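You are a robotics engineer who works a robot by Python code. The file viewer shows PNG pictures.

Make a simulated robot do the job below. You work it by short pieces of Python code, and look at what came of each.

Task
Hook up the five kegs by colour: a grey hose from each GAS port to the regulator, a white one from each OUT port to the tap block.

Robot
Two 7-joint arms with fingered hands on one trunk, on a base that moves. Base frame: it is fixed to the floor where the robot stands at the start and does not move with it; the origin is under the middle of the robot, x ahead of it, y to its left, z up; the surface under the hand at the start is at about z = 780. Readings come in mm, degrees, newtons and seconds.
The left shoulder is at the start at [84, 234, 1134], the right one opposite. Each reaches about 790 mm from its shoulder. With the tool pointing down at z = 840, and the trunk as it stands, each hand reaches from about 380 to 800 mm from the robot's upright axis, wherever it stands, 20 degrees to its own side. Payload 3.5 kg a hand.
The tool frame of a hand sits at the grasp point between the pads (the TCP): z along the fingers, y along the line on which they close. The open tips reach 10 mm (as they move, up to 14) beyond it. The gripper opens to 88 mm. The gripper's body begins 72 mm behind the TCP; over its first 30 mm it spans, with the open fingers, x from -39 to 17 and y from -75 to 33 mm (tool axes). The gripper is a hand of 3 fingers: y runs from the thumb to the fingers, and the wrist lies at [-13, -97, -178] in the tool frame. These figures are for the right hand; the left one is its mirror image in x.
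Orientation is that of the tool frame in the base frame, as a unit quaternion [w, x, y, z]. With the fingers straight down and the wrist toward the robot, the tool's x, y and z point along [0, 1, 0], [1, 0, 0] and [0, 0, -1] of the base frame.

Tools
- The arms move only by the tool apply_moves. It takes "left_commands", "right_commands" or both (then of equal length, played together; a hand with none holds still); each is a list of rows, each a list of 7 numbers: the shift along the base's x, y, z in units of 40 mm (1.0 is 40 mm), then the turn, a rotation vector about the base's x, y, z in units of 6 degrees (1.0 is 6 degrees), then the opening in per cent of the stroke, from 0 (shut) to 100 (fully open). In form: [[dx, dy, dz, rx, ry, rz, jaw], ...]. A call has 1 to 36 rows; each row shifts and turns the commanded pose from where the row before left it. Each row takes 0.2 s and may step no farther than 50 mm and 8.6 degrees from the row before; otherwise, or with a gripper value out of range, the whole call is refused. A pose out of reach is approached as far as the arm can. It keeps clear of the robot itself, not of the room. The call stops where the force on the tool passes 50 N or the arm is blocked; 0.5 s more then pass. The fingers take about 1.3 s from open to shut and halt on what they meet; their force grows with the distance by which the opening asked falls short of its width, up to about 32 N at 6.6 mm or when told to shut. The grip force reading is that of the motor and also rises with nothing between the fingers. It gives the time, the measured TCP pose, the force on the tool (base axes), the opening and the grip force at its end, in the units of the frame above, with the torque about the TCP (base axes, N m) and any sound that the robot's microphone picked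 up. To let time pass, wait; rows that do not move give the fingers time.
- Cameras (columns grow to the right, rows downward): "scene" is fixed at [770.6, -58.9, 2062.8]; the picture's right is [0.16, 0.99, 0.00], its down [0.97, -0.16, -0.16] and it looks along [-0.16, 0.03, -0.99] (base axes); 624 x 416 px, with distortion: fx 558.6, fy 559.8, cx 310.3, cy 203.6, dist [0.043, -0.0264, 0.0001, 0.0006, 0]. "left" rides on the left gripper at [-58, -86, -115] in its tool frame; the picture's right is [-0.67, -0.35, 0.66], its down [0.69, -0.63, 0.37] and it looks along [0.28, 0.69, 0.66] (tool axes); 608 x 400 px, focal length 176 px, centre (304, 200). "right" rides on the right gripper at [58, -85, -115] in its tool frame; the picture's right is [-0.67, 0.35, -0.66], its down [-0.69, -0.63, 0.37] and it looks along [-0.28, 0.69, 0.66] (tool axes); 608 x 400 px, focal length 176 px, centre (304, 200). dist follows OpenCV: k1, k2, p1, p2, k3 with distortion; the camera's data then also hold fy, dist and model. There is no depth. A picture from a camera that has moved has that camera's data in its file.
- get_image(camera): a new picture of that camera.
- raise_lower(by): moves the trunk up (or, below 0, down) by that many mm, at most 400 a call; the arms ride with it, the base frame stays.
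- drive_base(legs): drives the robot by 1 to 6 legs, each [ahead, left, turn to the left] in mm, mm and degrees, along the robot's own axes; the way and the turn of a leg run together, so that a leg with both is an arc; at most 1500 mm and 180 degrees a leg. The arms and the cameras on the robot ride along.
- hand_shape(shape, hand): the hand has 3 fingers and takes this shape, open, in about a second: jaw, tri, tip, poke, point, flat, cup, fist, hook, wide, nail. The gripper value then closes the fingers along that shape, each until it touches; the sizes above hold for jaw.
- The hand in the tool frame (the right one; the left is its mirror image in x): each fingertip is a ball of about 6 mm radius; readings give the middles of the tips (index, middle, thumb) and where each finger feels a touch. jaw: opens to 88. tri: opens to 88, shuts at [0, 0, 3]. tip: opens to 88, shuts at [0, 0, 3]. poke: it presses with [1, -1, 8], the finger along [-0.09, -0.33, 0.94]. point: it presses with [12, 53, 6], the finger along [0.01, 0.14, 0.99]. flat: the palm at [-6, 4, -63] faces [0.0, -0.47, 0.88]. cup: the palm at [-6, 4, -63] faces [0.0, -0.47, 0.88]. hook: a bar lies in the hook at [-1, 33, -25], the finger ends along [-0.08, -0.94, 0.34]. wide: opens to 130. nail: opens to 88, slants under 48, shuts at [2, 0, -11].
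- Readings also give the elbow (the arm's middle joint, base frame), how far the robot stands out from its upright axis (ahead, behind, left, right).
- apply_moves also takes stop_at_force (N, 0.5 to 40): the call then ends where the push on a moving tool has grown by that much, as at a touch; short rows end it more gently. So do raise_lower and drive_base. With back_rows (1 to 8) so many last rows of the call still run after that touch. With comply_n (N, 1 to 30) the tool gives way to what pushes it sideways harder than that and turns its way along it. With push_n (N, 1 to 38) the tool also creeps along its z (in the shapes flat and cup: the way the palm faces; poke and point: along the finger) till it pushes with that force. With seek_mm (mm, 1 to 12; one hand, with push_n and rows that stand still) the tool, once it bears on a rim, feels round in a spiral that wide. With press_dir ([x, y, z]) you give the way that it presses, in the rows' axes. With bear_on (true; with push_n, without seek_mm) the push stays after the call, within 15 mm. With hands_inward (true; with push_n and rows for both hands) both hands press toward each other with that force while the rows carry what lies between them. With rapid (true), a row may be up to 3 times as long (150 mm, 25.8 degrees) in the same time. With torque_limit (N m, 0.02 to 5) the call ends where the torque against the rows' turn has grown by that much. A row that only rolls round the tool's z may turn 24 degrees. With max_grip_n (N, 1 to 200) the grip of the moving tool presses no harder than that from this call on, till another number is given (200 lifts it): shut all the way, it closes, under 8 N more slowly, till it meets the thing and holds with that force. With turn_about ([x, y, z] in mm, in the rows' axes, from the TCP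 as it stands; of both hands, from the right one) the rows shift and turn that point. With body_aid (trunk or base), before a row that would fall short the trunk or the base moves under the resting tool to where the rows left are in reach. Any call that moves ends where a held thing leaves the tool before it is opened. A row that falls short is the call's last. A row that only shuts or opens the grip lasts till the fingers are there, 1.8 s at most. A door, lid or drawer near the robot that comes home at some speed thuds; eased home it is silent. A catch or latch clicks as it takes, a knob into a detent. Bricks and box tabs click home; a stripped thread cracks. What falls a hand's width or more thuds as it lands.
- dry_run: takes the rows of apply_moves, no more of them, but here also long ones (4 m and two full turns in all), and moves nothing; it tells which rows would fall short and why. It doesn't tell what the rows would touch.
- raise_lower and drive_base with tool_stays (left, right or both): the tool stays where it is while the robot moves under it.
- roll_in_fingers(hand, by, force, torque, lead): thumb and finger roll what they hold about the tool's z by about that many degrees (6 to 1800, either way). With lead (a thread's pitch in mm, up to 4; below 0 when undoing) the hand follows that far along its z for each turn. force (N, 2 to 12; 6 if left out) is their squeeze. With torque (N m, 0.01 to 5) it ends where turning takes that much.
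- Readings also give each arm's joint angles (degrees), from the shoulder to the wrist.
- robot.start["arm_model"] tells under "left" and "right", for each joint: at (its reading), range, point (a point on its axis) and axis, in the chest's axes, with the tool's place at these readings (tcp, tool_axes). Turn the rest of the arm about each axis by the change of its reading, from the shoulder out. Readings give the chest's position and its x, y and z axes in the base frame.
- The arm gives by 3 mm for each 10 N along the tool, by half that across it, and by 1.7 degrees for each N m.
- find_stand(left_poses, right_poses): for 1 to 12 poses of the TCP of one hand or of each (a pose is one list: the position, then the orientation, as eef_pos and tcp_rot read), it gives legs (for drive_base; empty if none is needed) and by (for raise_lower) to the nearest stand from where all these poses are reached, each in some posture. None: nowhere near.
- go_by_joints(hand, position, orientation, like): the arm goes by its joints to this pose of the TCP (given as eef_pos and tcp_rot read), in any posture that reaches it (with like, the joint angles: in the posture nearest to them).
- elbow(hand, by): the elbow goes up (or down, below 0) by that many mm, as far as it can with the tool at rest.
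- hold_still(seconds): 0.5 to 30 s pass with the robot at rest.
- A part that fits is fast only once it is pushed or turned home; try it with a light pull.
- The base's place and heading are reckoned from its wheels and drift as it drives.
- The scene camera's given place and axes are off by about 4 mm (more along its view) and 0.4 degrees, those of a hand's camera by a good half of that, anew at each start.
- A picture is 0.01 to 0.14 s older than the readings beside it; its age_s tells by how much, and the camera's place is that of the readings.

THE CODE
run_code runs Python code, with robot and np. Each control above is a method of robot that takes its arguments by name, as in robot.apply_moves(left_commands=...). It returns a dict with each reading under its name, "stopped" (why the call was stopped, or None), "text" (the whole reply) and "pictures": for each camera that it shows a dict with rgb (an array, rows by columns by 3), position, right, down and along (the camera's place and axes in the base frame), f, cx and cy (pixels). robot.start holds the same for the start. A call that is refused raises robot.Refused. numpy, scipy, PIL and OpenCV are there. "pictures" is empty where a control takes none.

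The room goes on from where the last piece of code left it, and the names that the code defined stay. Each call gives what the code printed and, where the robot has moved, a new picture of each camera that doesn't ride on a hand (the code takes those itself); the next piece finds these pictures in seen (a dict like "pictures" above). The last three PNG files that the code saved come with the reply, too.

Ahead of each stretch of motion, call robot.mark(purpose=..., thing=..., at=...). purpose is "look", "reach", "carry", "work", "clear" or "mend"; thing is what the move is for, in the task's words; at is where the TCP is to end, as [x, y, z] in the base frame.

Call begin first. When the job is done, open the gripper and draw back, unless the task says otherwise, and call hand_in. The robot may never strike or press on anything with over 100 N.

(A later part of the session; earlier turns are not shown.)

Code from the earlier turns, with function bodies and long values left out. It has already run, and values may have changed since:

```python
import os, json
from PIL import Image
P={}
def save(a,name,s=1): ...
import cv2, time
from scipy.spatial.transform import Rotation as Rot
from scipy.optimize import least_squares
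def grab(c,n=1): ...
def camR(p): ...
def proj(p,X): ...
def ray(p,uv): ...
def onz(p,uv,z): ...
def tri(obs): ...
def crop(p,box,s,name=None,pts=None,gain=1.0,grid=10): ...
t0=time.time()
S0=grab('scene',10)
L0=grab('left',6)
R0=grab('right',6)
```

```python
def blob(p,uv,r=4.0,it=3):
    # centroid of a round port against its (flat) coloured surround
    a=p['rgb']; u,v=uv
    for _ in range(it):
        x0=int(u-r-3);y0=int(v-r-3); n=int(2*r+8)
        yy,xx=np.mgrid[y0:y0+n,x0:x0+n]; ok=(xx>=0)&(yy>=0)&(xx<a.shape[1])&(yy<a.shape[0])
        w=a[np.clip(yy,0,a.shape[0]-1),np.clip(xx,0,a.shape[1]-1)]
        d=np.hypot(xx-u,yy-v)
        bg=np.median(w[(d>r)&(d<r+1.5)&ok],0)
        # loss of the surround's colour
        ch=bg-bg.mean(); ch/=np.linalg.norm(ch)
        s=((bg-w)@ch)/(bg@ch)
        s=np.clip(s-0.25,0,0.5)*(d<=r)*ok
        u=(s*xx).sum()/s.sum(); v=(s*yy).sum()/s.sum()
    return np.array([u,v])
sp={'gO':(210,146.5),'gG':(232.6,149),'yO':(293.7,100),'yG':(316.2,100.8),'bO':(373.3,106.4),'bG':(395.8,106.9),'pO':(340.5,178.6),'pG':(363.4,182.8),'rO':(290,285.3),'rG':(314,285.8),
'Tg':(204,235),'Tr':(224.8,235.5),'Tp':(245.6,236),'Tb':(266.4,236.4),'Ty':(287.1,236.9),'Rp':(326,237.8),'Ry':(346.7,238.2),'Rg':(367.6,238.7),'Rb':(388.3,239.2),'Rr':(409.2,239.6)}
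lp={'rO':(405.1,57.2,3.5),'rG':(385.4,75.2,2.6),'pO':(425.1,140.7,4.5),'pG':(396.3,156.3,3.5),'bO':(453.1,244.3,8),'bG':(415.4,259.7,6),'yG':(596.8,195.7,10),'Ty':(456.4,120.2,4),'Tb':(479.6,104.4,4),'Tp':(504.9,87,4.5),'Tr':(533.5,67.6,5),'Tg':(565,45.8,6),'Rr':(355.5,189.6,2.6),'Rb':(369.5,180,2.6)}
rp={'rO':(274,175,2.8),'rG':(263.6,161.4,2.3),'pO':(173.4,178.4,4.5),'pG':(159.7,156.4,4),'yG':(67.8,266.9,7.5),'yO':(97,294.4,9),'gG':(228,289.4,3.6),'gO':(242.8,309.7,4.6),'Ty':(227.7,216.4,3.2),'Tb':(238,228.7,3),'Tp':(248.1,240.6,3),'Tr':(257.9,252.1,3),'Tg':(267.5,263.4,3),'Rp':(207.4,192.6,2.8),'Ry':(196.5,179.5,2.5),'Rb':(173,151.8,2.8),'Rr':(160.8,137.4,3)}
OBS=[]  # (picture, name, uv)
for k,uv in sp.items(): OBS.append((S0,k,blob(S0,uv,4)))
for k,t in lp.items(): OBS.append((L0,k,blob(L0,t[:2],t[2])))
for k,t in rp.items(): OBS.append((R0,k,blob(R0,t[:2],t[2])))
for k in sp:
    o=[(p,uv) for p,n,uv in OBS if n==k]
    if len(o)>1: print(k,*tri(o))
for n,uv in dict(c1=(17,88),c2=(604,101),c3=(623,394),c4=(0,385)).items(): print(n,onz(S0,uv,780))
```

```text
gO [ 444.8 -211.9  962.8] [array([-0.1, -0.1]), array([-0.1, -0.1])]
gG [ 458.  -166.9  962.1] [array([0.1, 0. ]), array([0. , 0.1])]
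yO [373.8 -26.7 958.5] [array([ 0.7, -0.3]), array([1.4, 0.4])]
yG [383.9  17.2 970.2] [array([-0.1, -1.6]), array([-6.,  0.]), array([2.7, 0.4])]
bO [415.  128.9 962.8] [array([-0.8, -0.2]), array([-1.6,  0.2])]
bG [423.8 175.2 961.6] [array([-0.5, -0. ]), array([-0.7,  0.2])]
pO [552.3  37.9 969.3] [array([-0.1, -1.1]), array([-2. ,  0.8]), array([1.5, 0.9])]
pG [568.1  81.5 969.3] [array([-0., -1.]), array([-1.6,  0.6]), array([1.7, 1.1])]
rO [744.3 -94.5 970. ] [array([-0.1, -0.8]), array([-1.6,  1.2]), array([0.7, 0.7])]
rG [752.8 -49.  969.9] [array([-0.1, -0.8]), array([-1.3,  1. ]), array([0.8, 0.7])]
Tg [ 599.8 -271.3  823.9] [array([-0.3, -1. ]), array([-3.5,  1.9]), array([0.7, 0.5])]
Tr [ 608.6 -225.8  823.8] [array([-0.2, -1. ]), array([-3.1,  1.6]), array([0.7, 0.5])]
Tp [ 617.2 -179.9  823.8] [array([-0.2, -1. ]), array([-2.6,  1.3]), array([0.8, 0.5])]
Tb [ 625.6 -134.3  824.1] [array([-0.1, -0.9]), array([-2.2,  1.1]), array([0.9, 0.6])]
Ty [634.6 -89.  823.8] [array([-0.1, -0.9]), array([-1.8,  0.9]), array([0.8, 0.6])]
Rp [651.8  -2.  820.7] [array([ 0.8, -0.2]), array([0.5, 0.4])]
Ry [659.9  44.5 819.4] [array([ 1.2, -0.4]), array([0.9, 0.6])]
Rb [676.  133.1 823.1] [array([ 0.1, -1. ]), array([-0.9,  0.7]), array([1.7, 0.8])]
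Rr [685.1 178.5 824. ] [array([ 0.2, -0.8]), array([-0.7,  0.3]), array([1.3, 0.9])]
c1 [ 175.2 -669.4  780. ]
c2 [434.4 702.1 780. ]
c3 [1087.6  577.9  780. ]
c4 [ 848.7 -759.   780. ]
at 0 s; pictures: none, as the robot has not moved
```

```python
AM=robot.start['arm_model']
def chest(r): return np.array(r['chest position'],float), np.array(r['chest axes'],float).T
def rodr(a,t):
    K=np.array([[0,-a[2],a[1]],[a[2],0,-a[0]],[-a[1],a[0],0]]); return np.eye(3)+np.sin(t)*K+(1-np.cos(t))*K@K
ARM={}
for h in ('left','right'):
    m=AM[h]; ax=np.array(m['axis'],float); ax/=np.linalg.norm(ax,axis=1)[:,None]
    U,S_,Vt=np.linalg.svd(np.array(m['tool_axes']).T)
    ARM[h]=dict(at=np.array(m['at']),rng=np.array(m['range']),pt=np.array(m['point']),ax=ax,tcp=np.array(m['tcp']),R=U@Vt)
def fk(h,q,ch):
    m=ARM[h]; R=ch[1].copy(); t=ch[0].copy(); P=[];A=[]
    for i in range(7):
        P.append(R@m['pt'][i]+t); A.append(R@m['ax'][i])
        Ri=rodr(m['ax'][i],np.radians(q[i]-m['at'][i])); t=t+R@(m['pt'][i]-Ri@m['pt'][i]); R=R@Ri
    return R@m['tcp']+t,R@m['R'],np.array(P),np.array(A)
def q2R(q): return Rot.from_quat([q[1],q[2],q[3],q[0]]).as_matrix()
def R2q(R):
    q=Rot.from_matrix(R).as_quat(); return [float(q[3]),float(q[0]),float(q[1]),float(q[2])]
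st=robot.start; CH=chest(st)
for h in ('left','right'):
    p,R,Pj,A=fk(h,st[h+'_joint angles'],CH); print(h,p,R.round(3).tolist()); print(Pj); print((Pj-p)@R)
    print(np.round(A@R,2).tolist())
r=robot.dry_run(right_commands=[[0,-6,0,0,0,0,100],[0,0,-8,0,0,0,100]]); print(r)
r=robot.dry_run(right_commands=[[9,-9,0,0,0,0,100],[0,0,-10.5,0,0,0,100]]); print(r)
print(robot.find_stand(right_poses=[[810,-460,790,0,0.707,0.707,0]]))
print(robot.find_stand(left_poses=[[500,-400,790,0,0.707,0.707,0]]))
print([a for a in dir(robot) if not a.startswith('_')])
crop(S0,(150,0,500,160),4,'a.png')
```

```text
left [ 444.1  209.4 1139.2] [[-0.001, 1.0, 0.001], [1.0, 0.001, -0.001], [-0.001, 0.001, -1.0]]
[[  62.4  172.1 1115.3]
 [  85.5  232.8 1133.4]
 [ 127.2  309.6 1156.2]
 [ 244.1  473.9 1224.2]
 [ 292.1  400.9 1263.8]
 [ 347.   222.2 1316.9]
 [ 380.1  222.1 1273. ]]
[[ -36.9 -381.8   23.5]
 [  23.7 -358.6    5.3]
 [ 100.5 -316.9  -17.5]
 [ 264.6 -199.7  -85.5]
 [ 191.6 -151.7 -125. ]
 [  12.7  -96.9 -177.8]
 [  12.7  -63.8 -133.9]]
[[-0.95, -0.05, 0.29], [-0.29, 0.02, -0.96], [-0.85, -0.46, 0.25], [-0.07, 0.57, 0.82], [0.92, -0.28, 0.27], [0.22, -0.97, 0.11], [0.0, -0.6, -0.8]]
right [ 468.8 -114.3 1214.3] [[-0.001, 1.0, 0.001], [1.0, 0.001, 0.002], [0.002, 0.001, -1.0]]
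[[  62.4 -173.9 1115.3]
 [  82.5 -231.5 1144. ]
 [ 135.7 -285.2 1193.4]
 [ 273.3 -387.3 1319.5]
 [ 318.6 -310.6 1355.1]
 [ 371.7 -127.3 1392. ]
 [ 404.9 -127.2 1348.2]]
[[ -59.5 -406.6   98.3]
 [-117.  -386.5   69.6]
 [-170.6 -333.3   20.2]
 [-272.7 -195.6 -105.9]
 [-196.  -150.2 -141.3]
 [ -12.7  -96.9 -177.8]
 [ -12.6  -63.7 -134. ]]
[[-0.95, 0.05, -0.29], [-0.22, 0.53, 0.82], [-0.59, 0.59, -0.55], [0.04, -0.66, -0.75], [0.94, 0.27, -0.19], [0.7, -0.1, 0.71], [0.0, 0.6, 0.8]]
{'stopped': None, 'text': 'right hand would fall short: row 1 (row 1: joint 1, 7 at its end (1 is at the shoulder); short by 8.0 mm and 0.0 degrees; another posture of the arm reaches the last pose; with body_aid the robot looks for a place from which the rows are in reach)\nright fingertips at the last pose, as now bent (base frame): [[519.0, -349.0, 892.0], [520.0, -363.0, 891.0], [420.0, -354.0, 893.0]]', 'right hand would fall short': 'row 1 (row 1: joint 1, 7 at its end (1 is at the shoulder); short by 8.0 mm and 0.0 degrees; another posture of the arm reaches the last pose; with body_aid the robot looks for a place from which the rows are in reach)', 'right fingertips at the last pose, as now bent (base frame)': [[519.0, -349.0, 892.0], [520.0, -363.0, 891.0], [420.0, -354.0, 893.0]], 'pictures': {}}
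{'stopped': None, 'text': 'right hand would fall short: row 1, 2 (row 1: joint 7 at its end (1 is at the shoulder); short by 294.0 mm and 0.0 degrees; no clear posture reaches the last pose from here; it does with the base 100.0 mm ahead and 0.0 to the left and the trunk moved by -150.0; with body_aid the robot looks for a place from which the rows are in reach)\nright fingertips at the last pose, as now bent (base frame): [[879.0, -469.0, 792.0], [880.0, -483.0, 791.0], [780.0, -474.0, 793.0]]', 'right hand would fall short': 'row 1, 2 (row 1: joint 7 at its end (1 is at the shoulder); short by 294.0 mm and 0.0 degrees; no clear posture reaches the last pose from here; it does with the base 100.0 mm ahead and 0.0 to the left and the trunk moved by -150.0; with body_aid the robot looks for a place from which the rows are in reach)', 'right fingertips at the last pose, as now bent (base frame)': [[879.0, -469.0, 792.0], [880.0, -483.0, 791.0], [780.0, -474.0, 793.0]], 'pictures': {}}
{'stopped': None, 'text': 'legs: [[150.0, -75.0, 0.0]]\nby: -100.0', 'legs': [[150.0, -75.0, 0.0]], 'by': -100.0, 'pictures': {}}
{'stopped': None, 'text': 'legs: [[75.0, -225.0, 0.0]]\nby: -100.0', 'legs': [[75.0, -225.0, 0.0]], 'by': -100.0, 'pictures': {}}
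['Refused', 'start']
at 0 s; pictures: scene, a.png
```

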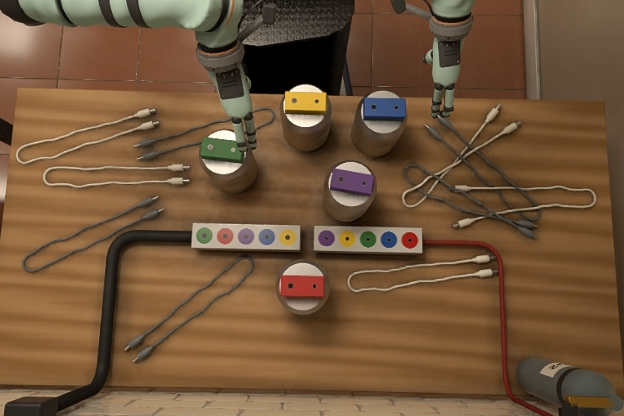

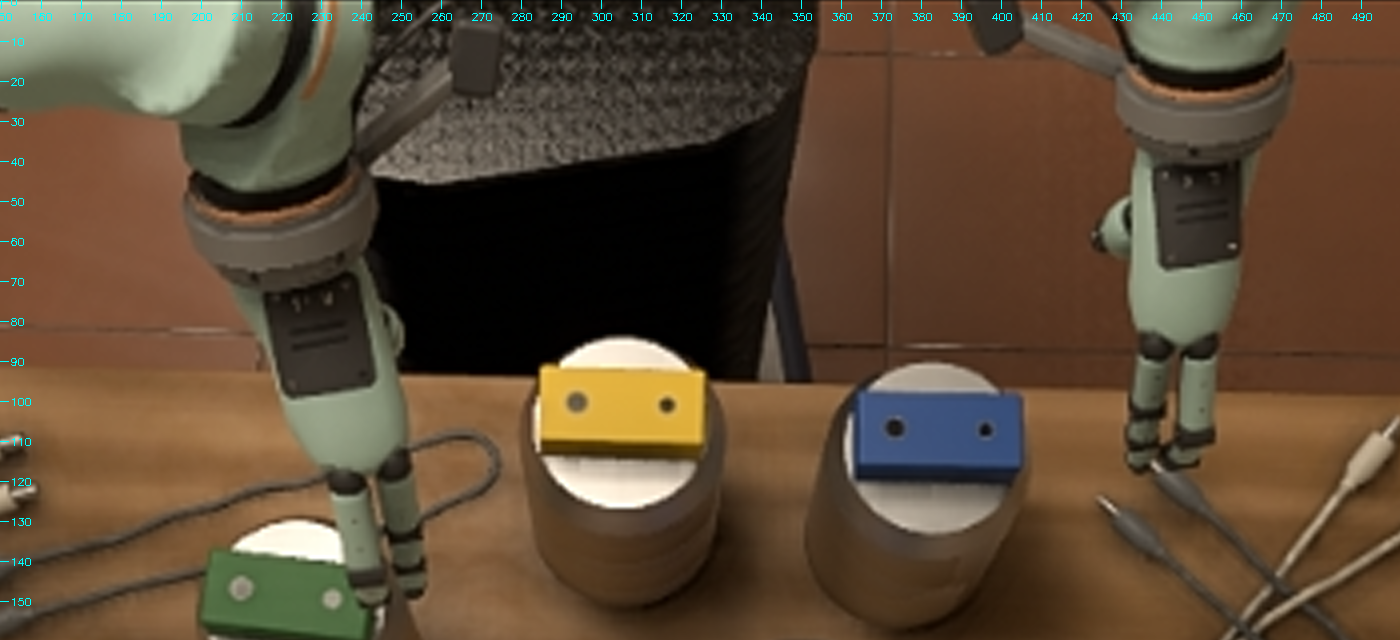

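```python
# hand pictures carry the tool pose they were taken at
def tagpose(p,h,r):
    p['hand']=h; p['tp']=np.array(r[h+'_eef_pos'],float); p['tR']=q2R(r[h+'_tcp_rot']); return p
tagpose(L0,'left',st); tagpose(R0,'right',st)
for p in (L0,R0): p['cx']-=0.5; p['cy']-=0.5; p['stand']=0
S0['stand']=0
CAL={'scene':np.zeros(6),'left':np.zeros(6),'right':np.zeros(6)}
def cal(p,C=None):
    C=C or CAL; c=C[p['name']]; R=camR(p); R2=Rot.from_rotvec(np.radians(c[3:])).as_matrix()@R
    q=dict(p); q['position']=np.array(p['position'])+R.T@c[:3]; q['right'],q['down'],q['along']=R2; return q
extra={'c_W2a':[(S0,(189.3,166.5)),(R0,None)]}
# table-level points (plug tips) seen by two cameras
TOB=[(S0,'G1a',(133.3,146)),(R0,'G1a',(253,384.8)),(S0,'G1b',(136.6,158.6)),(R0,'G1b',(258,367.6)),
     (S0,'G2a',(158,196)),(R0,'G2a',(265.5,319.6)),(S0,'G2b',(163.2,208.5)),(R0,'G2b',(268.8,306.7)),
     (S0,'W5b',(452.3,226)),(R0,'W5b',(113,116)),(S0,'G4b',(424,123.8)),(L0,'G4b',(399.6,302.3))]
names=list(sp.keys()); tn=sorted(set(n for _,n,_ in TOB))
def unpack(x):
    C={'scene':x[0:6],'left':x[6:12],'right':x[12:18]}; zk,zb=x[18:20]
    X={}
    for i,n in enumerate(names): X[n]=np.array([x[20+2*i],x[21+2*i],zk if n[0].islower() else zb])
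    o=20+2*len(names)
    for i,n in enumerate(tn): X[n]=np.array([x[o+2*i],x[o+2*i+1],787.])
    return C,X
def res(x):
    C,X=unpack(x); r=[]; cp={id(p):cal(p,C) for p in (S0,L0,R0)}
    for p,n,uv in OBS: r+=list((proj(cp[id(p)],X[n])-uv)/0.15)
    for p,n,uv in TOB: r+=list((proj(cp[id(p)],X[n])-uv)/1.0)
    r+=list(C['scene']/np.array([3,3,6,.3,.3,.3]))+list(C['left']/np.array([1.7,1.7,2,.2,.2,.2]))+list(C['right']/np.array([1.7,1.7,2,.2,.2,.2]))
    return np.array(r)
x0=np.r_[np.zeros(18),965,822,np.concatenate([onz(S0,sp[n],965 if n[0].islower() else 822)[:2] for n in names]),np.concatenate([onz(S0,[uv for p,m,uv in TOB if m==n and p is S0][0],787)[:2] for n in tn])]
s=least_squares(res,x0,loss='soft_l1'); C,X=unpack(s.x)
np.set_printoptions(precision=2)
print(C, np.sqrt(np.mean(s.fun**2))); 
for n in X: print(n,X[n])
for p,n,uv in OBS+TOB:
    e=proj(cal(p,C),X[n])-uv
    if np.abs(e).max()>0.25: print(p['name'],n,e)
CAL={k:v.copy() for k,v in C.items()}; PORT={n:X[n] for n in names}
print([np.linalg.norm(X[c+'O']-X[c+'G']).round(2) for c in 'gybpr'],[np.linalg.norm(X[a]-X[b]).round(2) for a,b in zip(names[10:19],names[11:20])])
crop(S0,(100,240,270,380),8,'a.png');crop(S0,(335,230,520,310),8,'b.png');crop(S0,(0,180,200,290),7,'c.png')
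```

```text
{'scene': array([-1.5 , -0.54,  2.14, -0.26, -0.09,  0.  ]), 'left': array([-1.68, -0.07,  0.16, -0.01,  0.16,  0.03]), 'right': array([-0.11,  0.64,  0.27, -0.03,  0.05, -0.04])} 0.525512011129846
gO [ 442.48 -208.8   972.88]
gG [ 455.34 -164.56  972.88]
yO [373.6  -27.25 972.88]
yG [382.66  17.84 972.88]
bO [413.23 129.87 972.88]
bG [421.9  175.06 972.88]
pO [549.6   38.48 972.88]
pG [565.16  81.75 972.88]
rO [740.19 -93.2  972.88]
rG [748.68 -47.92 972.88]
Tg [ 596.69 -268.22  828.78]
Tr [ 605.25 -223.04  828.78]
Tp [ 613.79 -177.65  828.78]
Tb [ 622.18 -132.42  828.78]
Ty [630.93 -87.36 828.78]
Rp [646.64  -2.71 828.78]
Ry [654.81  42.78 828.78]
Rg [663.38  87.72 828.78]
Rb [671.84 132.87 828.78]
Rr [680.89 178.07 828.78]
G1a [ 356.02 -410.74  787.  ]
G1b [ 387.38 -406.06  787.  ]
G2a [ 483.37 -367.52  787.  ]
G2b [ 514.71 -359.25  787.  ]
G4b [414.15 273.39 787.  ]
W5b [662.45 289.37 787.  ]
right Ry [0.6  0.03]
right Rb [ 0.47 -0.16]
scene G4b [0.25 0.02]
[np.float64(46.07), np.float64(45.99), np.float64(46.02), np.float64(45.98), np.float64(46.08)] [np.float64(45.98), np.float64(46.19), np.float64(46.0), np.float64(45.9), np.float64(86.1), np.float64(46.22), np.float64(45.75), np.float64(45.94), np.float64(46.1)]
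at 0 s; pictures: a.png, b.png, c.png
```

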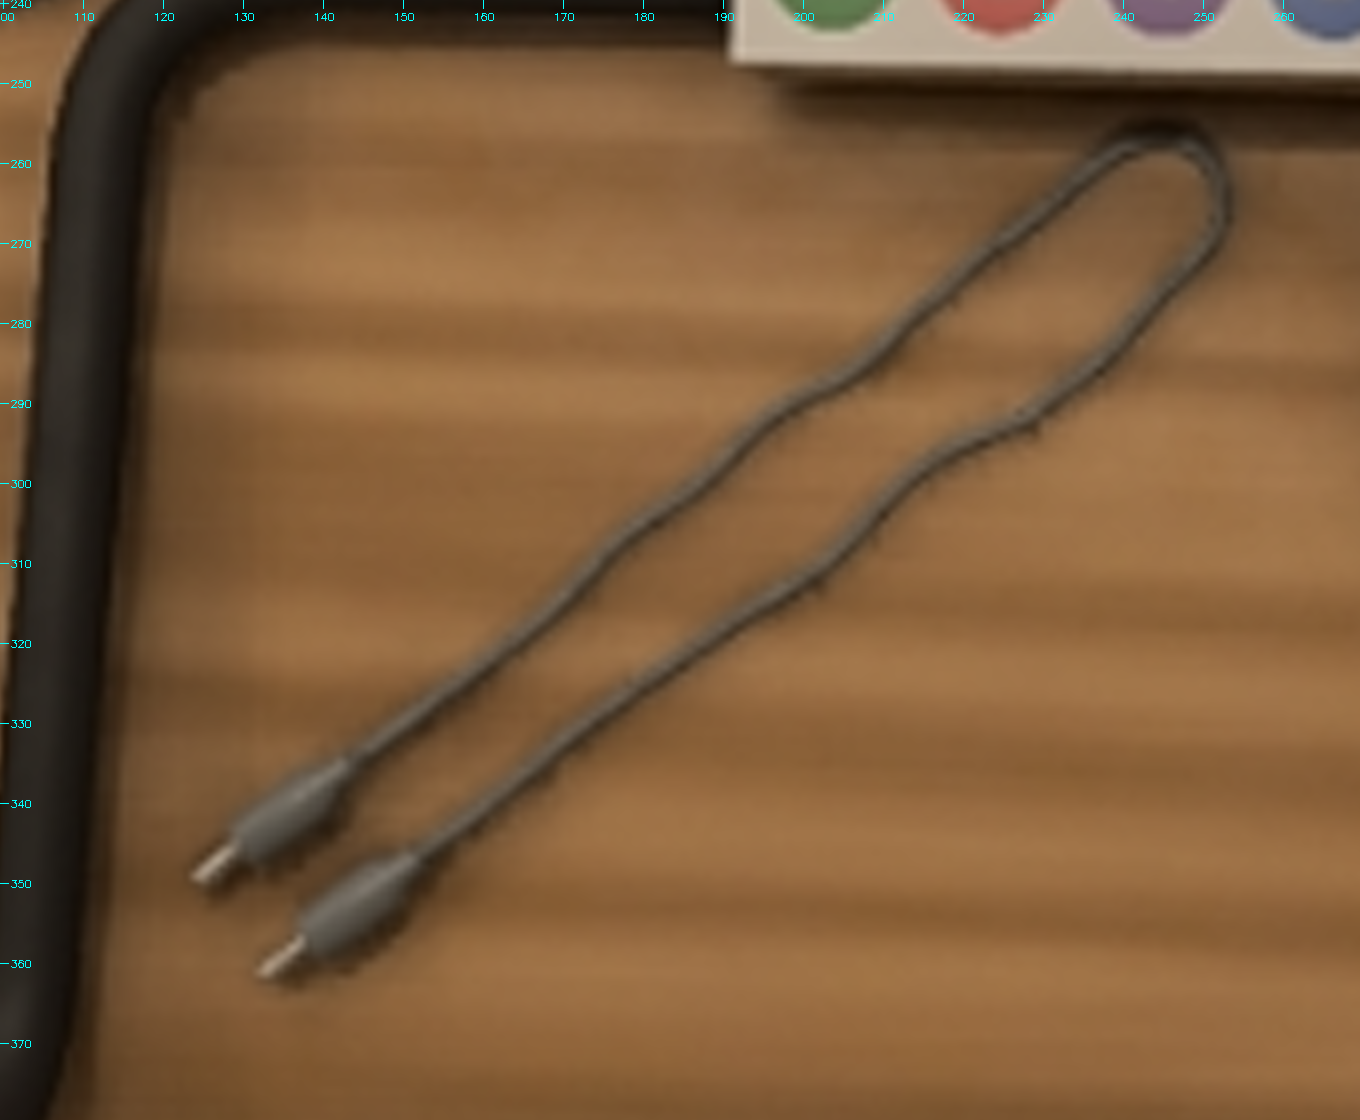

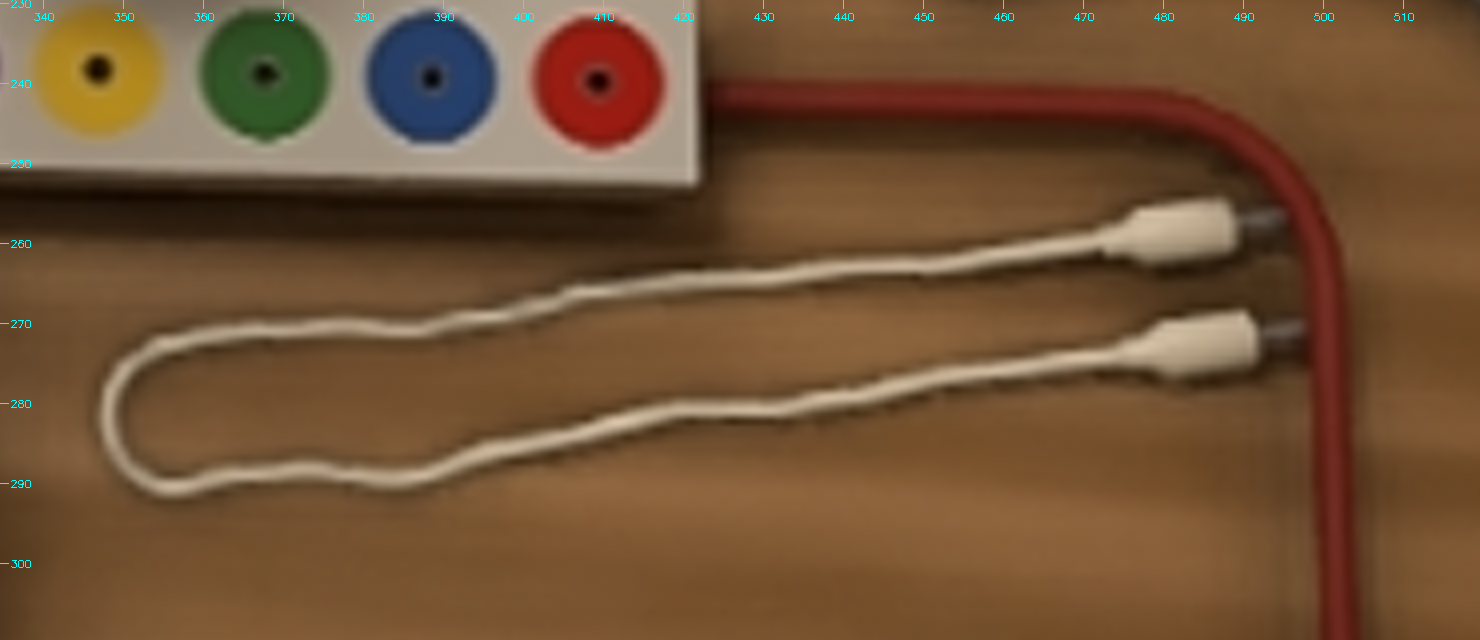

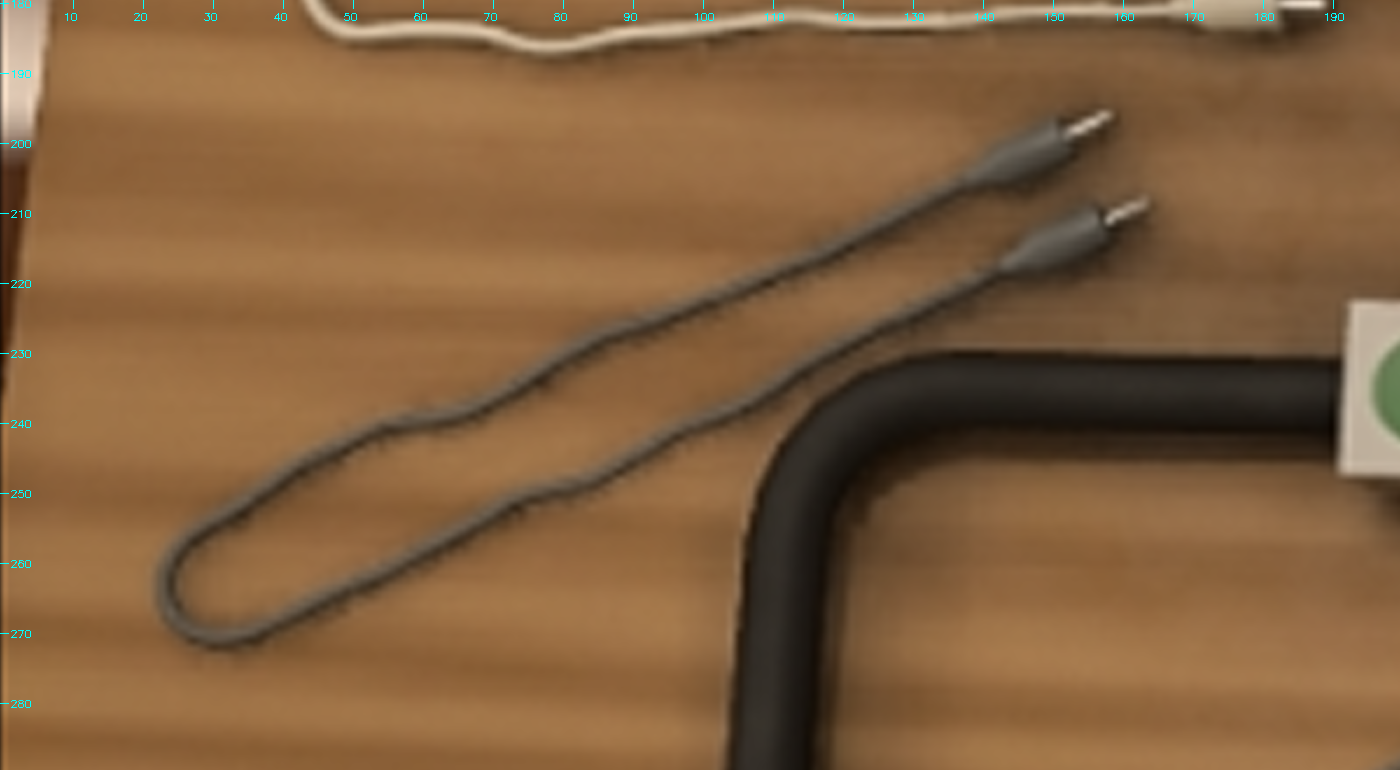

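```python
np.set_printoptions(precision=1)
Sc=cal(S0)
# (tip px, handle front px, rear of strain relief px)
PX={'W1a':((155.6,109.2),(148.8,111),(134,115.3)),'W1b':((158.6,121.6),(152.2,123.4),(137.3,127.7)),
'G1a':((133.2,146),(139.4,144.2),(154.3,140)),'G1b':((136.5,158.6),(142.8,156.8),(157.6,152.6)),
'W2a':((189.4,166.6),(182.5,166.8),(167.3,167.2)),'W2b':((189.2,180),(182.3,180.2),(167,180.6)),
'G2a':((158.1,195.8),(151.4,198.8),(137,205.3)),'G2b':((163.3,208.4),(157,211.2),(142.6,217.8)),
'G3a':((123.8,349.6),(129.2,345.5),(142.7,335)),'G3b':((132,361.4),(137.6,357),(151.2,346.6)),
'W3a':((495.8,256.8),(488.8,257.7),(472.6,259.8)),'W3b':((498.4,271),(491.6,271.8),(475.2,273.9)),
'G4a':((437.2,114.3),(440.5,118),(450.5,127.6)),'G4b':((424,123.8),(428.7,128.2),(439.8,138.4)),
'W4a':((499.8,104),(495.8,109.3),(486,121.2)),'W4b':((520.6,122),(515.3,124.8),(502,132.4)),
'G5a':((537.3,238.4),(531.7,235),(517.5,227)),'G5b':((537.4,225.8),(531.3,224.7),(515,221.5)),
'W5a':((448,188.6),(454.8,188.2),(470.5,187.6)),'W5b':((452.3,226),(458.4,224),(473.6,219.2))}
PL={}
for n,(a,b,c) in PX.items():
    A,B,Cc=[onz(Sc,u,788) for u in (a,b,c)]; d=(A-Cc)/np.linalg.norm(A-Cc)
    PL[n]=dict(front=B,d=d); print(n,B,'yaw %.0f'%np.degrees(np.arctan2(d[1],d[0])),'tip %.1f body %.1f'%(np.linalg.norm(A-B),np.linalg.norm(B-Cc)))
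w2=[(167.3,167.2),(150,168),(108,166.5),(85,168.7),(58,166.8),(48,168.5),(43.7,176),(46,182),(51,184),(68,184),(78,186.3),(95,183.8),(113,181.8),(125,182.7),(167,180.6)]
w2=np.array([onz(Sc,u,783) for u in w2]); print('hose',np.linalg.norm(np.diff(w2,axis=0),axis=1).sum())
for n,uv in dict(c1=(17,88),c2=(604,101),c3=(623,394),c4=(0,385)).items(): print(n,onz(Sc,uv,780))
print('black',[onz(Sc,u,795) for u in [(191,236),(135,235),(117,242),(110,260),(103,370)]])
print('red',[onz(Sc,u,795) for u in [(423,241.5),(480,242.5),(495,250),(500,265),(506,385)]])
print('blocks',[onz(Sc,u,829) for u in [(192.3,222.5),(299.6,224.8),(299.6,249.2),(191,247),(313.6,225.2),(421.4,227.6),(422,252.5),(313.3,249.7)]])
print('keg',np.linalg.norm(onz(Sc,(275.2,286),935)-onz(Sc,(329.4,286),935)), np.linalg.norm(onz(Sc,(280.2,285),973)-onz(Sc,(323.4,285.6),973)),np.linalg.norm(onz(Sc,(302,275),973)-onz(Sc,(302,296.3),973)))
print('chest',[onz(Sc,(300,42),z) for z in (800,900,1000,1100)])
Rc=cal(R0);Lc=cal(L0)
print('base',[onz(Rc,u,z) for z in (200,300) for u in [(0,328),(40,335),(80,360),(95,385)]])
print('base',[onz(Lc,u,z) for z in (200,300) for u in [(600,305),(560,315),(530,330),(525,350)]])
print('tube', tri([(Sc,(500,265)),(Rc,(122,78))]))
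print('CO2',onz(Sc,(535,375),800),onz(Sc,(600,402),1100))
```

```text
W1a [ 277.9 -364.3  788. ] yaw 97 tip 16.4 body 35.9
W1b [ 309.3 -360.   788. ] yaw 98 tip 15.5 body 36.0
G1a [ 354.7 -395.5  788. ] yaw -83 tip 14.9 body 35.7
G1b [ 386.1 -391.2  788. ] yaw -83 tip 15.0 body 35.4
W2a [ 424.7 -303.2  788. ] yaw 82 tip 16.0 body 35.2
W2b [ 456.2 -307.6  788. ] yaw 82 tip 15.9 body 35.3
G2a [ 488.1 -383.1  788. ] yaw 106 tip 16.6 body 35.6
G2b [ 518.9 -373.9  788. ] yaw 106 tip 15.5 body 35.6
G3a [ 805.8 -468.5  788. ] yaw -61 tip 14.2 body 36.0
G3b [ 833.2 -453.   788. ] yaw -62 tip 14.9 body 36.0
W3a [746.7 355.1 788. ] yaw 88 tip 16.0 body 37.0
W3b [778.7 354.4 788. ] yaw 88 tip 15.4 body 37.3
G4a [406.8 313.6 788. ] yaw -147 tip 11.8 body 32.6
G4b [426.7 281.4 788. ] yaw -144 tip 15.2 body 35.4
W4a [407.4 446.2 788. ] yaw 131 tip 16.4 body 38.0
W4b [452.1 482.9 788. ] yaw 110 tip 14.4 body 36.9
G5a [712.  461.8 788. ] yaw 49 tip 14.3 body 35.8
G5b [688.9 466.3 788. ] yaw 70 tip 13.8 body 37.1
W5a [577.6 312.5 788. ] yaw -97 tip 15.7 body 36.2
W5b [660.5 303.5 788. ] yaw -82 tip 14.8 body 36.8
hose 592.3220467136247
c1 [ 168.9 -667.2  780. ]
c2 [427.6 704.6 780. ]
c3 [1080.7  578.6  780. ]
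c4 [ 841.7 -755.2  780. ]
black [array([ 589.3, -303. ,  795. ]), array([ 566.3, -427.5,  795. ]), array([ 575.5, -469.1,  795. ]), array([ 613.2, -488.7,  795. ]), array([ 847.3, -527.3,  795. ])]
red [array([687.3, 214.4, 795. ]), array([710.2, 340.7, 795. ]), array([732.2, 370.3, 795. ]), array([766.8, 373.9, 795. ]), array([1020.3,  329.1,  795. ])]
blocks [array([ 564.8, -289.9,  829. ]), array([608.7, -55.8, 829. ]), array([662.1, -64.4, 829. ]), array([ 618.2, -299.6,  829. ]), array([614.6, -25.2, 829. ]), array([658.7, 209.6, 829. ]), array([712.9, 200.1, 829. ]), array([668.1, -34.8, 829. ])]
keg 107.9780659982395 83.19026457449306 40.42492480357355
chest [array([170. ,  15.7, 800. ]), array([217.5,   9.7, 900. ]), array([ 265.1,    3.7, 1000. ]), array([ 312.6,   -2.4, 1100. ])]
base [array([183.1, 147.2, 200. ]), array([201. ,  56.1, 200. ]), array([185.2, -92. , 200. ]), array([ 148. , -187.6,  200. ]), array([201.1, 129.1, 300. ]), array([217.4,  46.2, 300. ]), array([203. , -88.8, 300. ]), array([ 169.1, -175.9,  300. ])]
base [array([221. , -76.5, 200. ]), array([235.7,  16.1, 200. ]), array([233.2, 112.1, 200. ]), array([198.8, 169.3, 200. ]), array([234.4, -54.7, 300. ]), array([247.6,  29.1, 300. ]), array([245.4, 116. , 300. ]), array([214.2, 167.8, 300. ])]
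tube (array([765.8, 377.3, 790. ]), [array([ 0.7, -0.6]), array([0.9, 0.6])])
CO2 [1008.9  393.6  800. ] [1009.3  379.2 1100. ]
at 0 s; pictures: none, as the robot has not moved
```

```python
ZT=781.0
Uv=np.array([0.9829,-0.1843,0]); Vv=np.array([0.1843,0.9829,0]); DN=np.array([0,0,-1.])
def fkb(h,Q,ch):
    m=ARM[h]; N=len(Q); R=np.tile(ch[1],(N,1,1)); t=np.tile(ch[0],(N,1)); P=np.zeros((N,7,3)); A=np.zeros((N,7,3))
    for i in range(7):
        P[:,i]=R@m['pt'][i]+t; A[:,i]=R@m['ax'][i]; a=m['ax'][i]
        K=np.array([[0,-a[2],a[1]],[a[2],0,-a[0]],[-a[1],a[0],0]]); th=np.radians(Q[:,i]-m['at'][i])[:,None,None]
        Ri=np.eye(3)+np.sin(th)*K+(1-np.cos(th))*(K@K)
        t=t+np.einsum('nij,nj->ni',R,m['pt'][i]-Ri@m['pt'][i]); R=R@Ri
    return R@m['tcp']+t,R@m['R'],P,A
def ikb(h,p,R,Q,ch,it=40,lim=4):
    m=ARM[h]; Q=Q.copy(); lo=m['rng'][:,0]+lim; hi=m['rng'][:,1]-lim
    for k in range(it):
        x,Rx,P,A=fkb(h,Q,ch)
        e=np.concatenate([(p-x)/250,Rot.from_matrix(R@Rx.transpose(0,2,1)).as_rotvec()],1)
        J=np.concatenate([np.cross(A,x[:,None]-P)/250,A],2).transpose(0,2,1)
        for _ in range(2):
            dq=np.einsum('nji,nj->ni',J,np.linalg.solve(J@J.transpose(0,2,1)+1e-3*np.eye(6),e[...,None])[...,0])
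            blk=((Q<=lo+1e-6)&(dq<0))|((Q>=hi-1e-6)&(dq>0))
            if not blk.any(): break
            J=J*(~blk)[:,None,:]
        dq/=np.maximum(1,np.abs(dq).max(1,keepdims=True)/0.5)
        Q=np.clip(Q+np.degrees(dq),lo,hi)
    x,Rx,P,A=fkb(h,Q,ch)
    err=np.linalg.norm(p-x,axis=1)+250*np.linalg.norm(Rot.from_matrix(R@Rx.transpose(0,2,1)).as_rotvec(),axis=1)
    return Q,err,P
# --- room
KEG={c:(PORT[c+'O']+PORT[c+'G'])/2 for c in 'gybpr'}
def sd_cyl(X,c,r,z1): 
    a=np.hypot(X[...,0]-c[0],X[...,1]-c[1])-r; b=X[...,2]-z1
    return np.where((a>0)&(b>0),np.hypot(a,b),np.maximum(a,b))
def sd_box(X,c,u,hu,hv,z1):
    d=X-c; v=np.array([-u[1],u[0],0]); q=np.stack([np.abs(d@u)-hu,np.abs(d@v)-hv,X[...,2]-z1],-1)
    return np.linalg.norm(np.maximum(q,0),axis=-1)+np.minimum(q.max(-1),0)
def sd_seg(X,a,b,r):
    a=np.array(a,float);b=np.array(b,float); t=np.clip((X-a)@(b-a)/((b-a)@(b-a)),0,1); return np.linalg.norm(X-a-t[...,None]*(b-a),axis=-1)-r
TUB=[([589,-303,797],[566,-440,793],13),([566,-440,793],[613,-489,793],13),([613,-489,793],[860,-530,793],13),([687,214,797],[712,345,788],6),([712,345,788],[766,376,788],6),([766,376,788],[1020,330,788],6)]
FILLED=set()
def sdf(X,skip=(),names=False):
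    D={'table':np.where(X@Uv>270,X[...,2]-ZT,np.hypot(270-X@Uv,np.maximum(X[...,2]-ZT,0))),'wall':960-X@Uv}
    for c in KEG:
        k=KEG[c]; v=PORT[c+'G']-PORT[c+'O']; v/=np.linalg.norm(v)
        D['keg'+c]=np.minimum(np.minimum(sd_cyl(X,k,54,938),sd_cyl(X,k,47,952)),sd_box(X,k,v,42,20,k[2]))
    D['tap']=sd_box(X,PORT['Tp'],Uv,27.5,119.5,PORT['Tp'][2]); D['reg']=sd_box(X,PORT['Rg'],Uv,27.5,119.5,PORT['Rg'][2])
    D['tube']=np.min([sd_seg(X,*t) for t in TUB],0); D['co2']=sd_cyl(X,[1000,410],60,1250)
    for n in FILLED:
        if n not in skip: D['plug'+n]=sd_seg(X,PORT[n],PORT[n]+[0,0,45],8)
    for s_ in skip: D.pop(s_,None)
    if names: return D
    return np.min(list(D.values()),0)
def handS(h,w=16):
    S=[]
    def seg(a,b,r0,r1,n):
        for t in np.linspace(0,1,n): S.append(list(np.array(a)*(1-t)+np.array(b)*t)+[r0*(1-t)+r1*t])
    y=w/2+6
    seg([0,-y,2],[3,-y-14,-28],6,9,4); seg([3,-y-14,-28],[3,-36,-68],10,16,4)
    seg([1,y,2],[3,y+22,-25],6,8,4); seg([3,y+22,-25],[3,36,-62],8,10,4)
    seg([-11,y+8,-3],[-14,y+24,-25],6,8,4); seg([-14,y+24,-25],[-14,36,-62],8,10,4)
    seg([-6,25,-72],[-10,-35,-100],20,25,4)
    W=np.array([-12.7,-97,-178]); a=np.array([0,.602,.798]); b=np.array([0,.798,-.602])
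    for t in np.arange(8)*np.pi/4: S.append(list(W+72*a+19*(np.cos(t)*b+np.sin(t)*np.array([1,0,0])))+[16])
    seg(W+45*a,W,36,42,3)
    seg([18,-56,-122],[58,-88,-119],8,8,3); S.append([60,-89,-119,17])
    S=np.array(S)
    if h=='left': S[:,0]*=-1
    return S
HS={h:handS(h) for h in ARM}
def hclear(h,p,R,skip=(),S=None,first=True,who=False):
    S=HS[h] if S is None else S
    if not first: S=S[S[:,2]<-12]
    X=S[:,:3]@R.T+p
    if who:
        D=sdf(X,skip,True); k=min(D,key=lambda k:(D[k]-S[:,3]).min()); i=np.argmin(D[k]-S[:,3]); return round(float((D[k]-S[:,3])[i]),1),k,S[i,:3].round().tolist()
    return (sdf(X,skip)-S[:,3]).min()
def armpts(P):
    t=np.linspace(0,1,6)[:,None]
    X=np.concatenate([P[:,None,3]*(1-t)+P[:,None,5]*t,P[:,None,1]*(1-t[2:])+P[:,None,3]*t[2:]],1)
    return X,np.r_[np.linspace(55,40,6),[55]*4]
def aclear(P,ch):
    X,r=armpts(P); d=(sdf(X)-r).min(1)
    c=(X-ch[0])@ch[1]; q=np.abs(c-np.array([10,0,-120]))-np.array([70,80,190])
    b=(np.linalg.norm(np.maximum(q,0),axis=-1)-50-r).min(1)
    return np.minimum(d,b+20)
def sgn(h,g): return (1 if g=='dn' else -1)*(1 if h=='right' else -1)
def dtool(h,g,th): t=np.radians(th); return np.array([sgn(h,g)*np.cos(t),0,np.sin(t)])
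def Rpick(h,g,th,d):
    s=sgn(h,g); t=np.radians(th); z=np.sin(t)*d+np.cos(t)*DN; x=s*(np.cos(t)*d-np.sin(t)*DN); return np.array([x,np.cross(z,x),z]).T
def hdir(yaw): return np.array([np.cos(np.radians(yaw)),np.sin(np.radians(yaw)),0])
def Rins(h,g,th,yaw):
    s=sgn(h,g); t=np.radians(th); H=hdir(yaw); z=np.sin(t)*DN+np.cos(t)*H; x=s*(np.cos(t)*DN-np.sin(t)*H); return np.array([x,np.cross(z,x),z]).T
rng=np.random.default_rng(0)
def seeds(h,n):
    m=ARM[h]; Q=rng.uniform(m['rng'][:,0],m['rng'][:,1],(n,7)); Q[:,:4]=np.array([70,45,-40,80])+rng.normal(0,25,(n,4)); return np.clip(Q,m['rng'][:,0]+5,m['rng'][:,1]-5)
def margin(h,Q): m=ARM[h]; return np.minimum(Q-m['rng'][:,0],m['rng'][:,1]-Q).min(1)
def solve(h,p,R,ch,n=24):
    Q,e,P=ikb(h,p,R,seeds(h,n),ch); ok=e<1
    if not ok.any(): return None
    Q=Q[ok];P=P[ok]; c=aclear(P,ch); sc=np.minimum(np.minimum(margin(h,Q),30),c/2); o=np.argsort(-sc); return Q[o],sc[o],P[o]
t0=time.time()
for th in (35,45,52):
  print('theta',th)
  for n in ['Tg','Tr','Tp','Tb','Ty','Rp','Ry','Rg','Rb','Rr']:
    for h,g in (('right','up'),('left','up')):
        print(n,h[0],g,' '.join('%3d'%min(hclear(h,PORT[n]+[0,0,15],Rins(h,g,th,y),first=False,skip=('tap','reg')),99) for y in range(-180,180,15)))
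print(' '*7,' '.join('%3d'%y for y in range(-180,180,15)),time.time()-t0)
```

```text
theta 35
Tg r up  42  45  48  52  18 -19 -28   0  28  24  -4 -43 -65 -51 -14  12  32  37  42  40  39  38  38  40
Tg l up   4 -26 -22  14  37  15  -8 -49 -65 -49  -9  22  28  35  38  40  42  38  33  29  26  26  27  30
Tr r up  54  54  54  22 -24 -58 -46  -8  20  10  16  -7 -43 -65 -52 -17   4  27  53  54  54  54  54  54
Tr l up -38 -58 -40   6  13  14  10  -7 -48 -65 -52 -15  15  19  26  39  53  53  51  44  40  39  42   8
Tp r up  32  27  13 -20 -55 -65 -38   3 -10 -32 -13  22  -1 -38 -65 -56 -20   6  28  54  54  54  54  43
Tp l up -61 -65 -30   6 -21 -31  -2  15  -2 -44 -65 -51 -16  15  24  30  42  54  54  54  52  27   6 -28
Tb r up  -3  -8 -32 -59 -72 -44  -8  -3 -22 -58 -51 -13   0   6 -34 -63 -56 -16  21  41  39  30  16   3
Tb l up -73 -49 -19  -5 -37 -58 -44   1  -1  -2 -44 -65 -47  -5  29  40  47  54  54  36  10 -13 -23 -59
Ty r up -31 -44 -58 -58 -37 -22  -6  14 -17 -52 -65 -44  -3 -11   7 -36 -58 -41   4  15   6  -7 -20 -26
Ty l up -47 -32 -26 -21 -21 -56 -65 -37  -3  -8  -4 -44 -58 -27  19  52  45  38  20  -4 -28 -33 -58 -59
Rp r up -61 -40 -28  -8  11   2 -10 -24 -31 -36 -47 -63 -59 -40 -28 -10  10  -7  -1 -14 -21 -26 -41 -58
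Rp l up -18  -6   7  17  -5 -25 -31 -57 -63 -53 -38 -32 -27 -14   0   8   0 -12 -29 -58 -60 -48 -30 -22
Ry r up -35 -17   6  24  15   6  -1 -10 -23 -37 -42 -47 -58 -70 -48 -31 -28  -5   8   3  -4 -35 -63 -64
Ry l up  18  32  36  28  21   9 -13 -25 -39 -56 -70 -56 -46 -41 -33 -18  -7 -31 -60 -67 -38  -7   3   7
Rg r up  -1  24  47  48  40  31  21  13   5  -5 -19 -30 -33 -43 -60 -57 -48 -28  -9   5  -8 -50 -65 -44
Rg l up  54  54  54  50  43  36  27   3 -21 -28 -49 -58 -59 -43 -33 -29 -19 -58 -65 -34   5  32  38  47
Rb r up  37  47  46  49  54  54  54  48  40  32  20   6  -3  -7 -21 -51 -73 -57 -22  -7 -12 -46 -44  -9
Rb l up  54  54  54  54  54  54  54  44  17 -16 -28 -46 -73 -59 -31  -9 -27 -53 -40   4  38  45  54  54
Rr r up  35  33  33  34  38  43  48  48  46  45  45  47  37  24  -7  -8 -49 -65 -48  -7   2 -20  -5  33
Rr l up  46  45  45  46  49  47  41  37  34  12 -11 -15 -52 -65 -41  -2  -8 -19   5  47  54  54  51  48
theta 45
Tg r up  43  46  49  52  36   4  -7   7  34  32   4 -28 -53 -54 -19  15  28  40  45  43  41  40  40  41
Tg l up  10  -7   2  33  31  16 -14 -50 -54 -32   0  29  34  39  41  42  45  41  37  33  30  29  30  33
Tr r up  58  58  58  32  -3 -35 -33  -7  30  26  24   0 -32 -54 -54 -24   8  20  41  58  58  58  58  58
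Tr l up -29 -33 -16  19  29  25  10 -16 -51 -54 -38  -7  22  26  30  40  53  58  57  50  45  43  45   4
Tp r up  37  34  20 -10 -42 -54 -36  -3  11  -8  -1  27   5 -26 -54 -54 -27  10  23  43  58  58  58  46
Tp l up -55 -43 -18  13  -5  -5  19  14 -11 -49 -54 -38  -7  22  30  34  44  56  58  58  42  20   5 -30
Tb r up   2   0 -25 -48 -52 -46 -19   1  -3 -33 -44 -12  21  15 -19 -54 -43 -19  19  37  38  30  17   7
Tb l up -54 -38 -12   1 -29 -43 -21  15  18  -6 -45 -43 -28   4  36  47  51  58  46  23  -1 -12 -33 -52
Ty r up -23 -37 -52 -56 -42 -19  -8   5  -8 -39 -54 -43 -10   9  18 -12 -41 -31   2  15   6  -5 -16 -19
Ty l up -38 -25 -19 -16 -26 -50 -53 -26   6  13  -4 -37 -33  -5  30  50  44  26   3 -19 -19 -40 -56 -54
Rp r up -59 -44 -20 -19   0   2  -9 -20 -25 -28 -39 -54 -56 -42 -22 -19  -4  12   0 -11 -15 -18 -35 -52
Rp l up -13  -4   7   6 -11 -19 -39 -56 -55 -45 -31 -25 -23 -13   0   8   1 -13 -38 -54 -60 -39 -22 -15
Ry r up -41  -9  -4  20  13   5  -1 -10 -23 -33 -35 -40 -52 -58 -51 -38 -19 -19  -3   9   2 -27 -52 -52
Ry l up  20  32  33  27  14  -8 -19 -25 -43 -55 -56 -48 -38 -35 -30 -18  -6 -38 -54 -52 -30  -1  10  12
Rg r up  -6  21  40  46  38  29  20  13   5  -5 -17 -24 -26 -35 -50 -53 -49 -30 -16   1   1 -30 -48 -43
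Rg l up  54  58  55  48  41  34  11 -13 -19 -30 -51 -53 -49 -34 -26 -24 -22 -43 -50 -20  14  29  38  46
Rb r up  30  52  51  54  58  58  56  46  39  32  20   9   2   0 -14 -38 -52 -52 -32  -3   4 -25 -33  -6
Rb l up  58  58  58  58  58  58  54  31   7 -14 -21 -48 -55 -47 -24  -1 -19 -38 -14  21  37  44  53  58
Rr r up  39  37  36  38  42  46  51  51  49  48  47  48  41  36  15   0 -31 -55 -43 -13  17   2   6  34
Rr l up  48  47  48  49  51  50  45  40  38  20   7 -20 -48 -43 -26   5   5   3  26  53  58  55  52  49
theta 52
Tg r up  44  46  49  52  54  25   4  18  39  38  13 -14 -37 -38 -27  11  25  40  47  45  43  42  42  42
Tg l up  20   4  22  43  27  17 -21 -38 -38 -20   8  35  39  42  42  44  47  44  39  35  33  32  33  35
Tr r up  61  61  61  45  11 -20 -26  -3  29  31  30   7 -19 -38 -38 -33   3  18  33  53  61  61  61  61
Tr l up -25 -18   2  33  38  21  13 -22 -38 -40 -26   1  27  31  34  42  53  61  60  53  48  46  41   4
Tp r up  41  39  27   0 -34 -41 -28  -4  21  10   5  32  13 -14 -38 -38 -28   6  21  35  55  61  58  48
Tp l up -41 -28  -7  20   6  10  25  17 -16 -38 -38 -24   2  28  36  38  46  56  61  54  32  16  -2 -38
Tb r up   7   5 -18 -40 -49 -41 -23   2   8 -13 -35 -11  24  25  -3 -38 -32 -14  16  35  38  30  18  10
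Tb l up -41 -27  -7   7 -15 -34  -4  29  27 -10 -38 -28 -12  15  43  52  55  56  33   9 -11  -6 -37 -49
Ty r up -17 -30 -48 -51 -45 -22 -10   2   1 -24 -38 -41 -19  13  20   4 -29 -15   5  15   6  -4 -12 -14
Ty l up -33 -18 -13 -12 -24 -38 -41 -13  13  33  -3 -30 -13  11  43  49  34  11 -12 -15 -20 -43 -51 -50
Rp r up -55 -46 -24 -15 -14   2  -9 -17 -19 -22 -32 -46 -51 -46 -26 -15 -15   3   0  -7  -9 -12 -24 -44
Rp l up  -9  -2   7  -1 -14 -20 -40 -51 -48 -37 -25 -19 -18 -11   0   6  -3 -16 -40 -52 -48 -35 -16  -9
Ry r up -45 -14  -5   7  11   4  -1 -10 -21 -28 -29 -34 -45 -50 -48 -40 -21 -15 -13   6   7 -19 -40 -49
Ry l up  23  33  32  20   0 -15 -15 -29 -46 -51 -48 -40 -32 -30 -26 -18  -9 -38 -49 -45 -21   4  15  16
Rg r up -15  23  32  44  36  27  18  12   5  -5 -14 -19 -20 -28 -42 -51 -51 -32 -15  -4   7 -16 -33 -38
Rg l up  52  59  53  46  40  21  -2 -15 -15 -34 -46 -55 -41 -27 -20 -19 -16 -38 -38  -7  19  28  37  45
Rb r up  29  54  54  57  61  61  54  45  39  32  21  12   6   6  -9 -29 -52 -49 -32 -11   5  -4 -25  -3
Rb l up  61  61  61  61  61  61  42  18  -2 -14 -23 -47 -49 -39 -18   4  -8 -23   3  29  37  43  51  60
Rr r up  41  39  39  41  44  48  53  53  50  49  49  49  45  41  35   9 -19 -43 -35 -12  15  19  18  40
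Rr l up  49  49  49  51  53  52  47  43  40  24  11 -26 -43 -29 -13  14  16  22  46  54  58  55  52  50
        -180 -165 -150 -135 -120 -105 -90 -75 -60 -45 -30 -15   0  15  30  45  60  75  90 105 120 135 150 165 0.5256750583648682
at 0 s; pictures: none, as the robot has not moved
```

```python
def stand(dv=0,du=0,dz=0,turn=0):
    Rz=Rot.from_euler('z',turn,degrees=True).as_matrix(); o=np.array([-5.1,2.4,0])
    return (Rz@(CH[0]-o)+o+dv*Vv+du*Uv+[0,0,dz],Rz@CH[1])
def table_ins(n,ch,ths=(45,),hs=('right','left')):
    for th in ths:
      for h in hs:
        for g in ('up','dn'):
            out=[]
            for y in range(-180,180,15):
                p=PORT[n]+[0,0,15]; R=Rins(h,g,th,y); c=hclear(h,p,R,first=False,skip=('tap','reg') if n[0].isupper() else ('keg'+n[0],))
                if c>=4:
                    s=solve(h,p,R,ch,16)
                    if s is not None and s[1][0]>3: out.append('%d:%d/%d'%(y,c,s[1][0]))
            print(n,th,h,g,' '.join(out))
t0=time.time()
ch=stand(0,50,-80,0)
for n in ['Ty','Tb','Tp','Rp','Ry','Rg']: table_ins(n,ch,(35,50))
print(time.time()-t0)
for h,g in (('right','up'),('right','dn')):
    print(g,[(th,hclear(h,np.array([400,-700,ZT+8]),Rpick(h,g,th,hdir(90)),first=False,who=True)) for th in (35,45,50,55,60,65)])
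```

```text
Ty 35 right up 90:4/3 105:15/22 120:6/30
Ty 35 right dn -60:7/4 -45:8/4 30:29/15 45:55/29 60:47/30 75:40/21
Ty 35 left up 
Ty 35 left dn 15:4/3 30:15/4
Ty 50 right up 15:11/12 30:22/7 90:4/3 105:15/17 120:6/28
Ty 50 right dn -60:21/8 -45:29/9 15:17/13 30:55/23 45:52/28 60:45/29 75:36/22
Ty 50 left up -60:11/11 -45:28/11
Ty 50 left dn -60:17/3 15:12/7 30:43/12 45:11/10
Tb 35 right up 90:21/15 105:41/29 120:39/30 135:30/30 150:16/11
Tb 35 right dn -75:13/4 30:38/24 45:37/30 60:50/30 75:60/30
Tb 35 left up 
Tb 35 left dn 0:16/6 15:15/6
Tb 50 right up 15:21/5 90:17/9 105:35/24 120:38/30 135:30/30 150:18/30 165:9/6
Tb 50 right dn -135:11/6 -75:34/4 -60:20/6 15:29/19 30:55/30 45:59/30 60:60/30 75:65/24 90:58/7
Tb 50 left up -75:24/4 -60:28/12
Tb 50 left dn -60:19/4 0:21/6 15:39/16
Tp 35 right up -15:22/9 75:6/11 90:28/30 105:54/30 120:54/30 135:54/30 150:54/27
Tp 35 right dn -90:14/8 -75:26/4 15:24/20 30:30/30 45:34/30 60:44/30 75:56/30 90:62/5
Tp 35 left up 
Tp 35 left dn -15:26/4
Tp 50 right up -60:20/14 -45:4/3 -15:30/12 75:7/5 90:21/23 105:37/30 120:58/25 135:60/30 150:58/30 165:47/22
Tp 50 right dn -150:4/9 -135:33/17 -120:16/9 -105:25/9 -90:44/4 -75:12/5 0:18/14 15:39/30 30:42/30 45:43/30 60:49/30 75:57/30 90:64/23
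Tp 50 left up -90:27/5 -75:16/13
Tp 50 left dn -30:16/5 -15:34/10 0:26/19
Rp 35 right up 
Rp 35 right dn 45:7/13 60:12/19
Rp 35 left up -135:17/14
Rp 35 left dn 60:18/4 75:8/5
Rp 50 right up 75:7/3
Rp 50 right dn 45:7/10
Rp 50 left up -150:7/12
Rp 50 left dn 60:7/14 75:12/21
Ry 35 right up 
Ry 35 right dn 
Ry 35 left up -135:28/20 -120:21/28 -105:9/30
Ry 35 left dn 90:12/10 105:9/4
Ry 50 right up 105:10/18 120:5/10
Ry 50 right dn 
Ry 50 left up -150:32/9 -135:24/28
Ry 50 left dn 90:8/9 105:22/12 120:17/8
Rg 35 right up 105:5/10
Rg 35 right dn 
Rg 35 left up -135:50/22 -120:43/30 -105:36/30 -90:27/30
Rg 35 left dn -60:5/30
Rg 50 right up 120:8/9
Rg 50 right dn 
Rg 50 left up -135:47/30 -120:40/30 -105:25/30
Rg 50 left dn -60:5/30 120:22/4
7.537143230438232
up [(35, (12.4, 'table', [2.0, 29.0, -16.0])), (45, (10.3, 'table', [2.0, 29.0, -16.0])), (50, (9.2, 'table', [2.0, 29.0, -16.0])), (55, (7.9, 'table', [2.0, 29.0, -16.0])), (60, (-1.5, 'table', [60.0, -89.0, -119.0])), (65, (-13.1, 'table', [60.0, -89.0, -119.0]))]
dn [(35, (7.7, 'table', [-13.0, 33.0, -18.0])), (45, (4.0, 'table', [-13.0, 33.0, -18.0])), (50, (2.1, 'table', [-13.0, 33.0, -18.0])), (55, (0.2, 'table', [-13.0, 33.0, -18.0])), (60, (-1.8, 'table', [-13.0, 33.0, -18.0])), (65, (-3.6, 'table', [-13.0, 33.0, -18.0]))]
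at 0 s; pictures: none, as the robot has not moved
```

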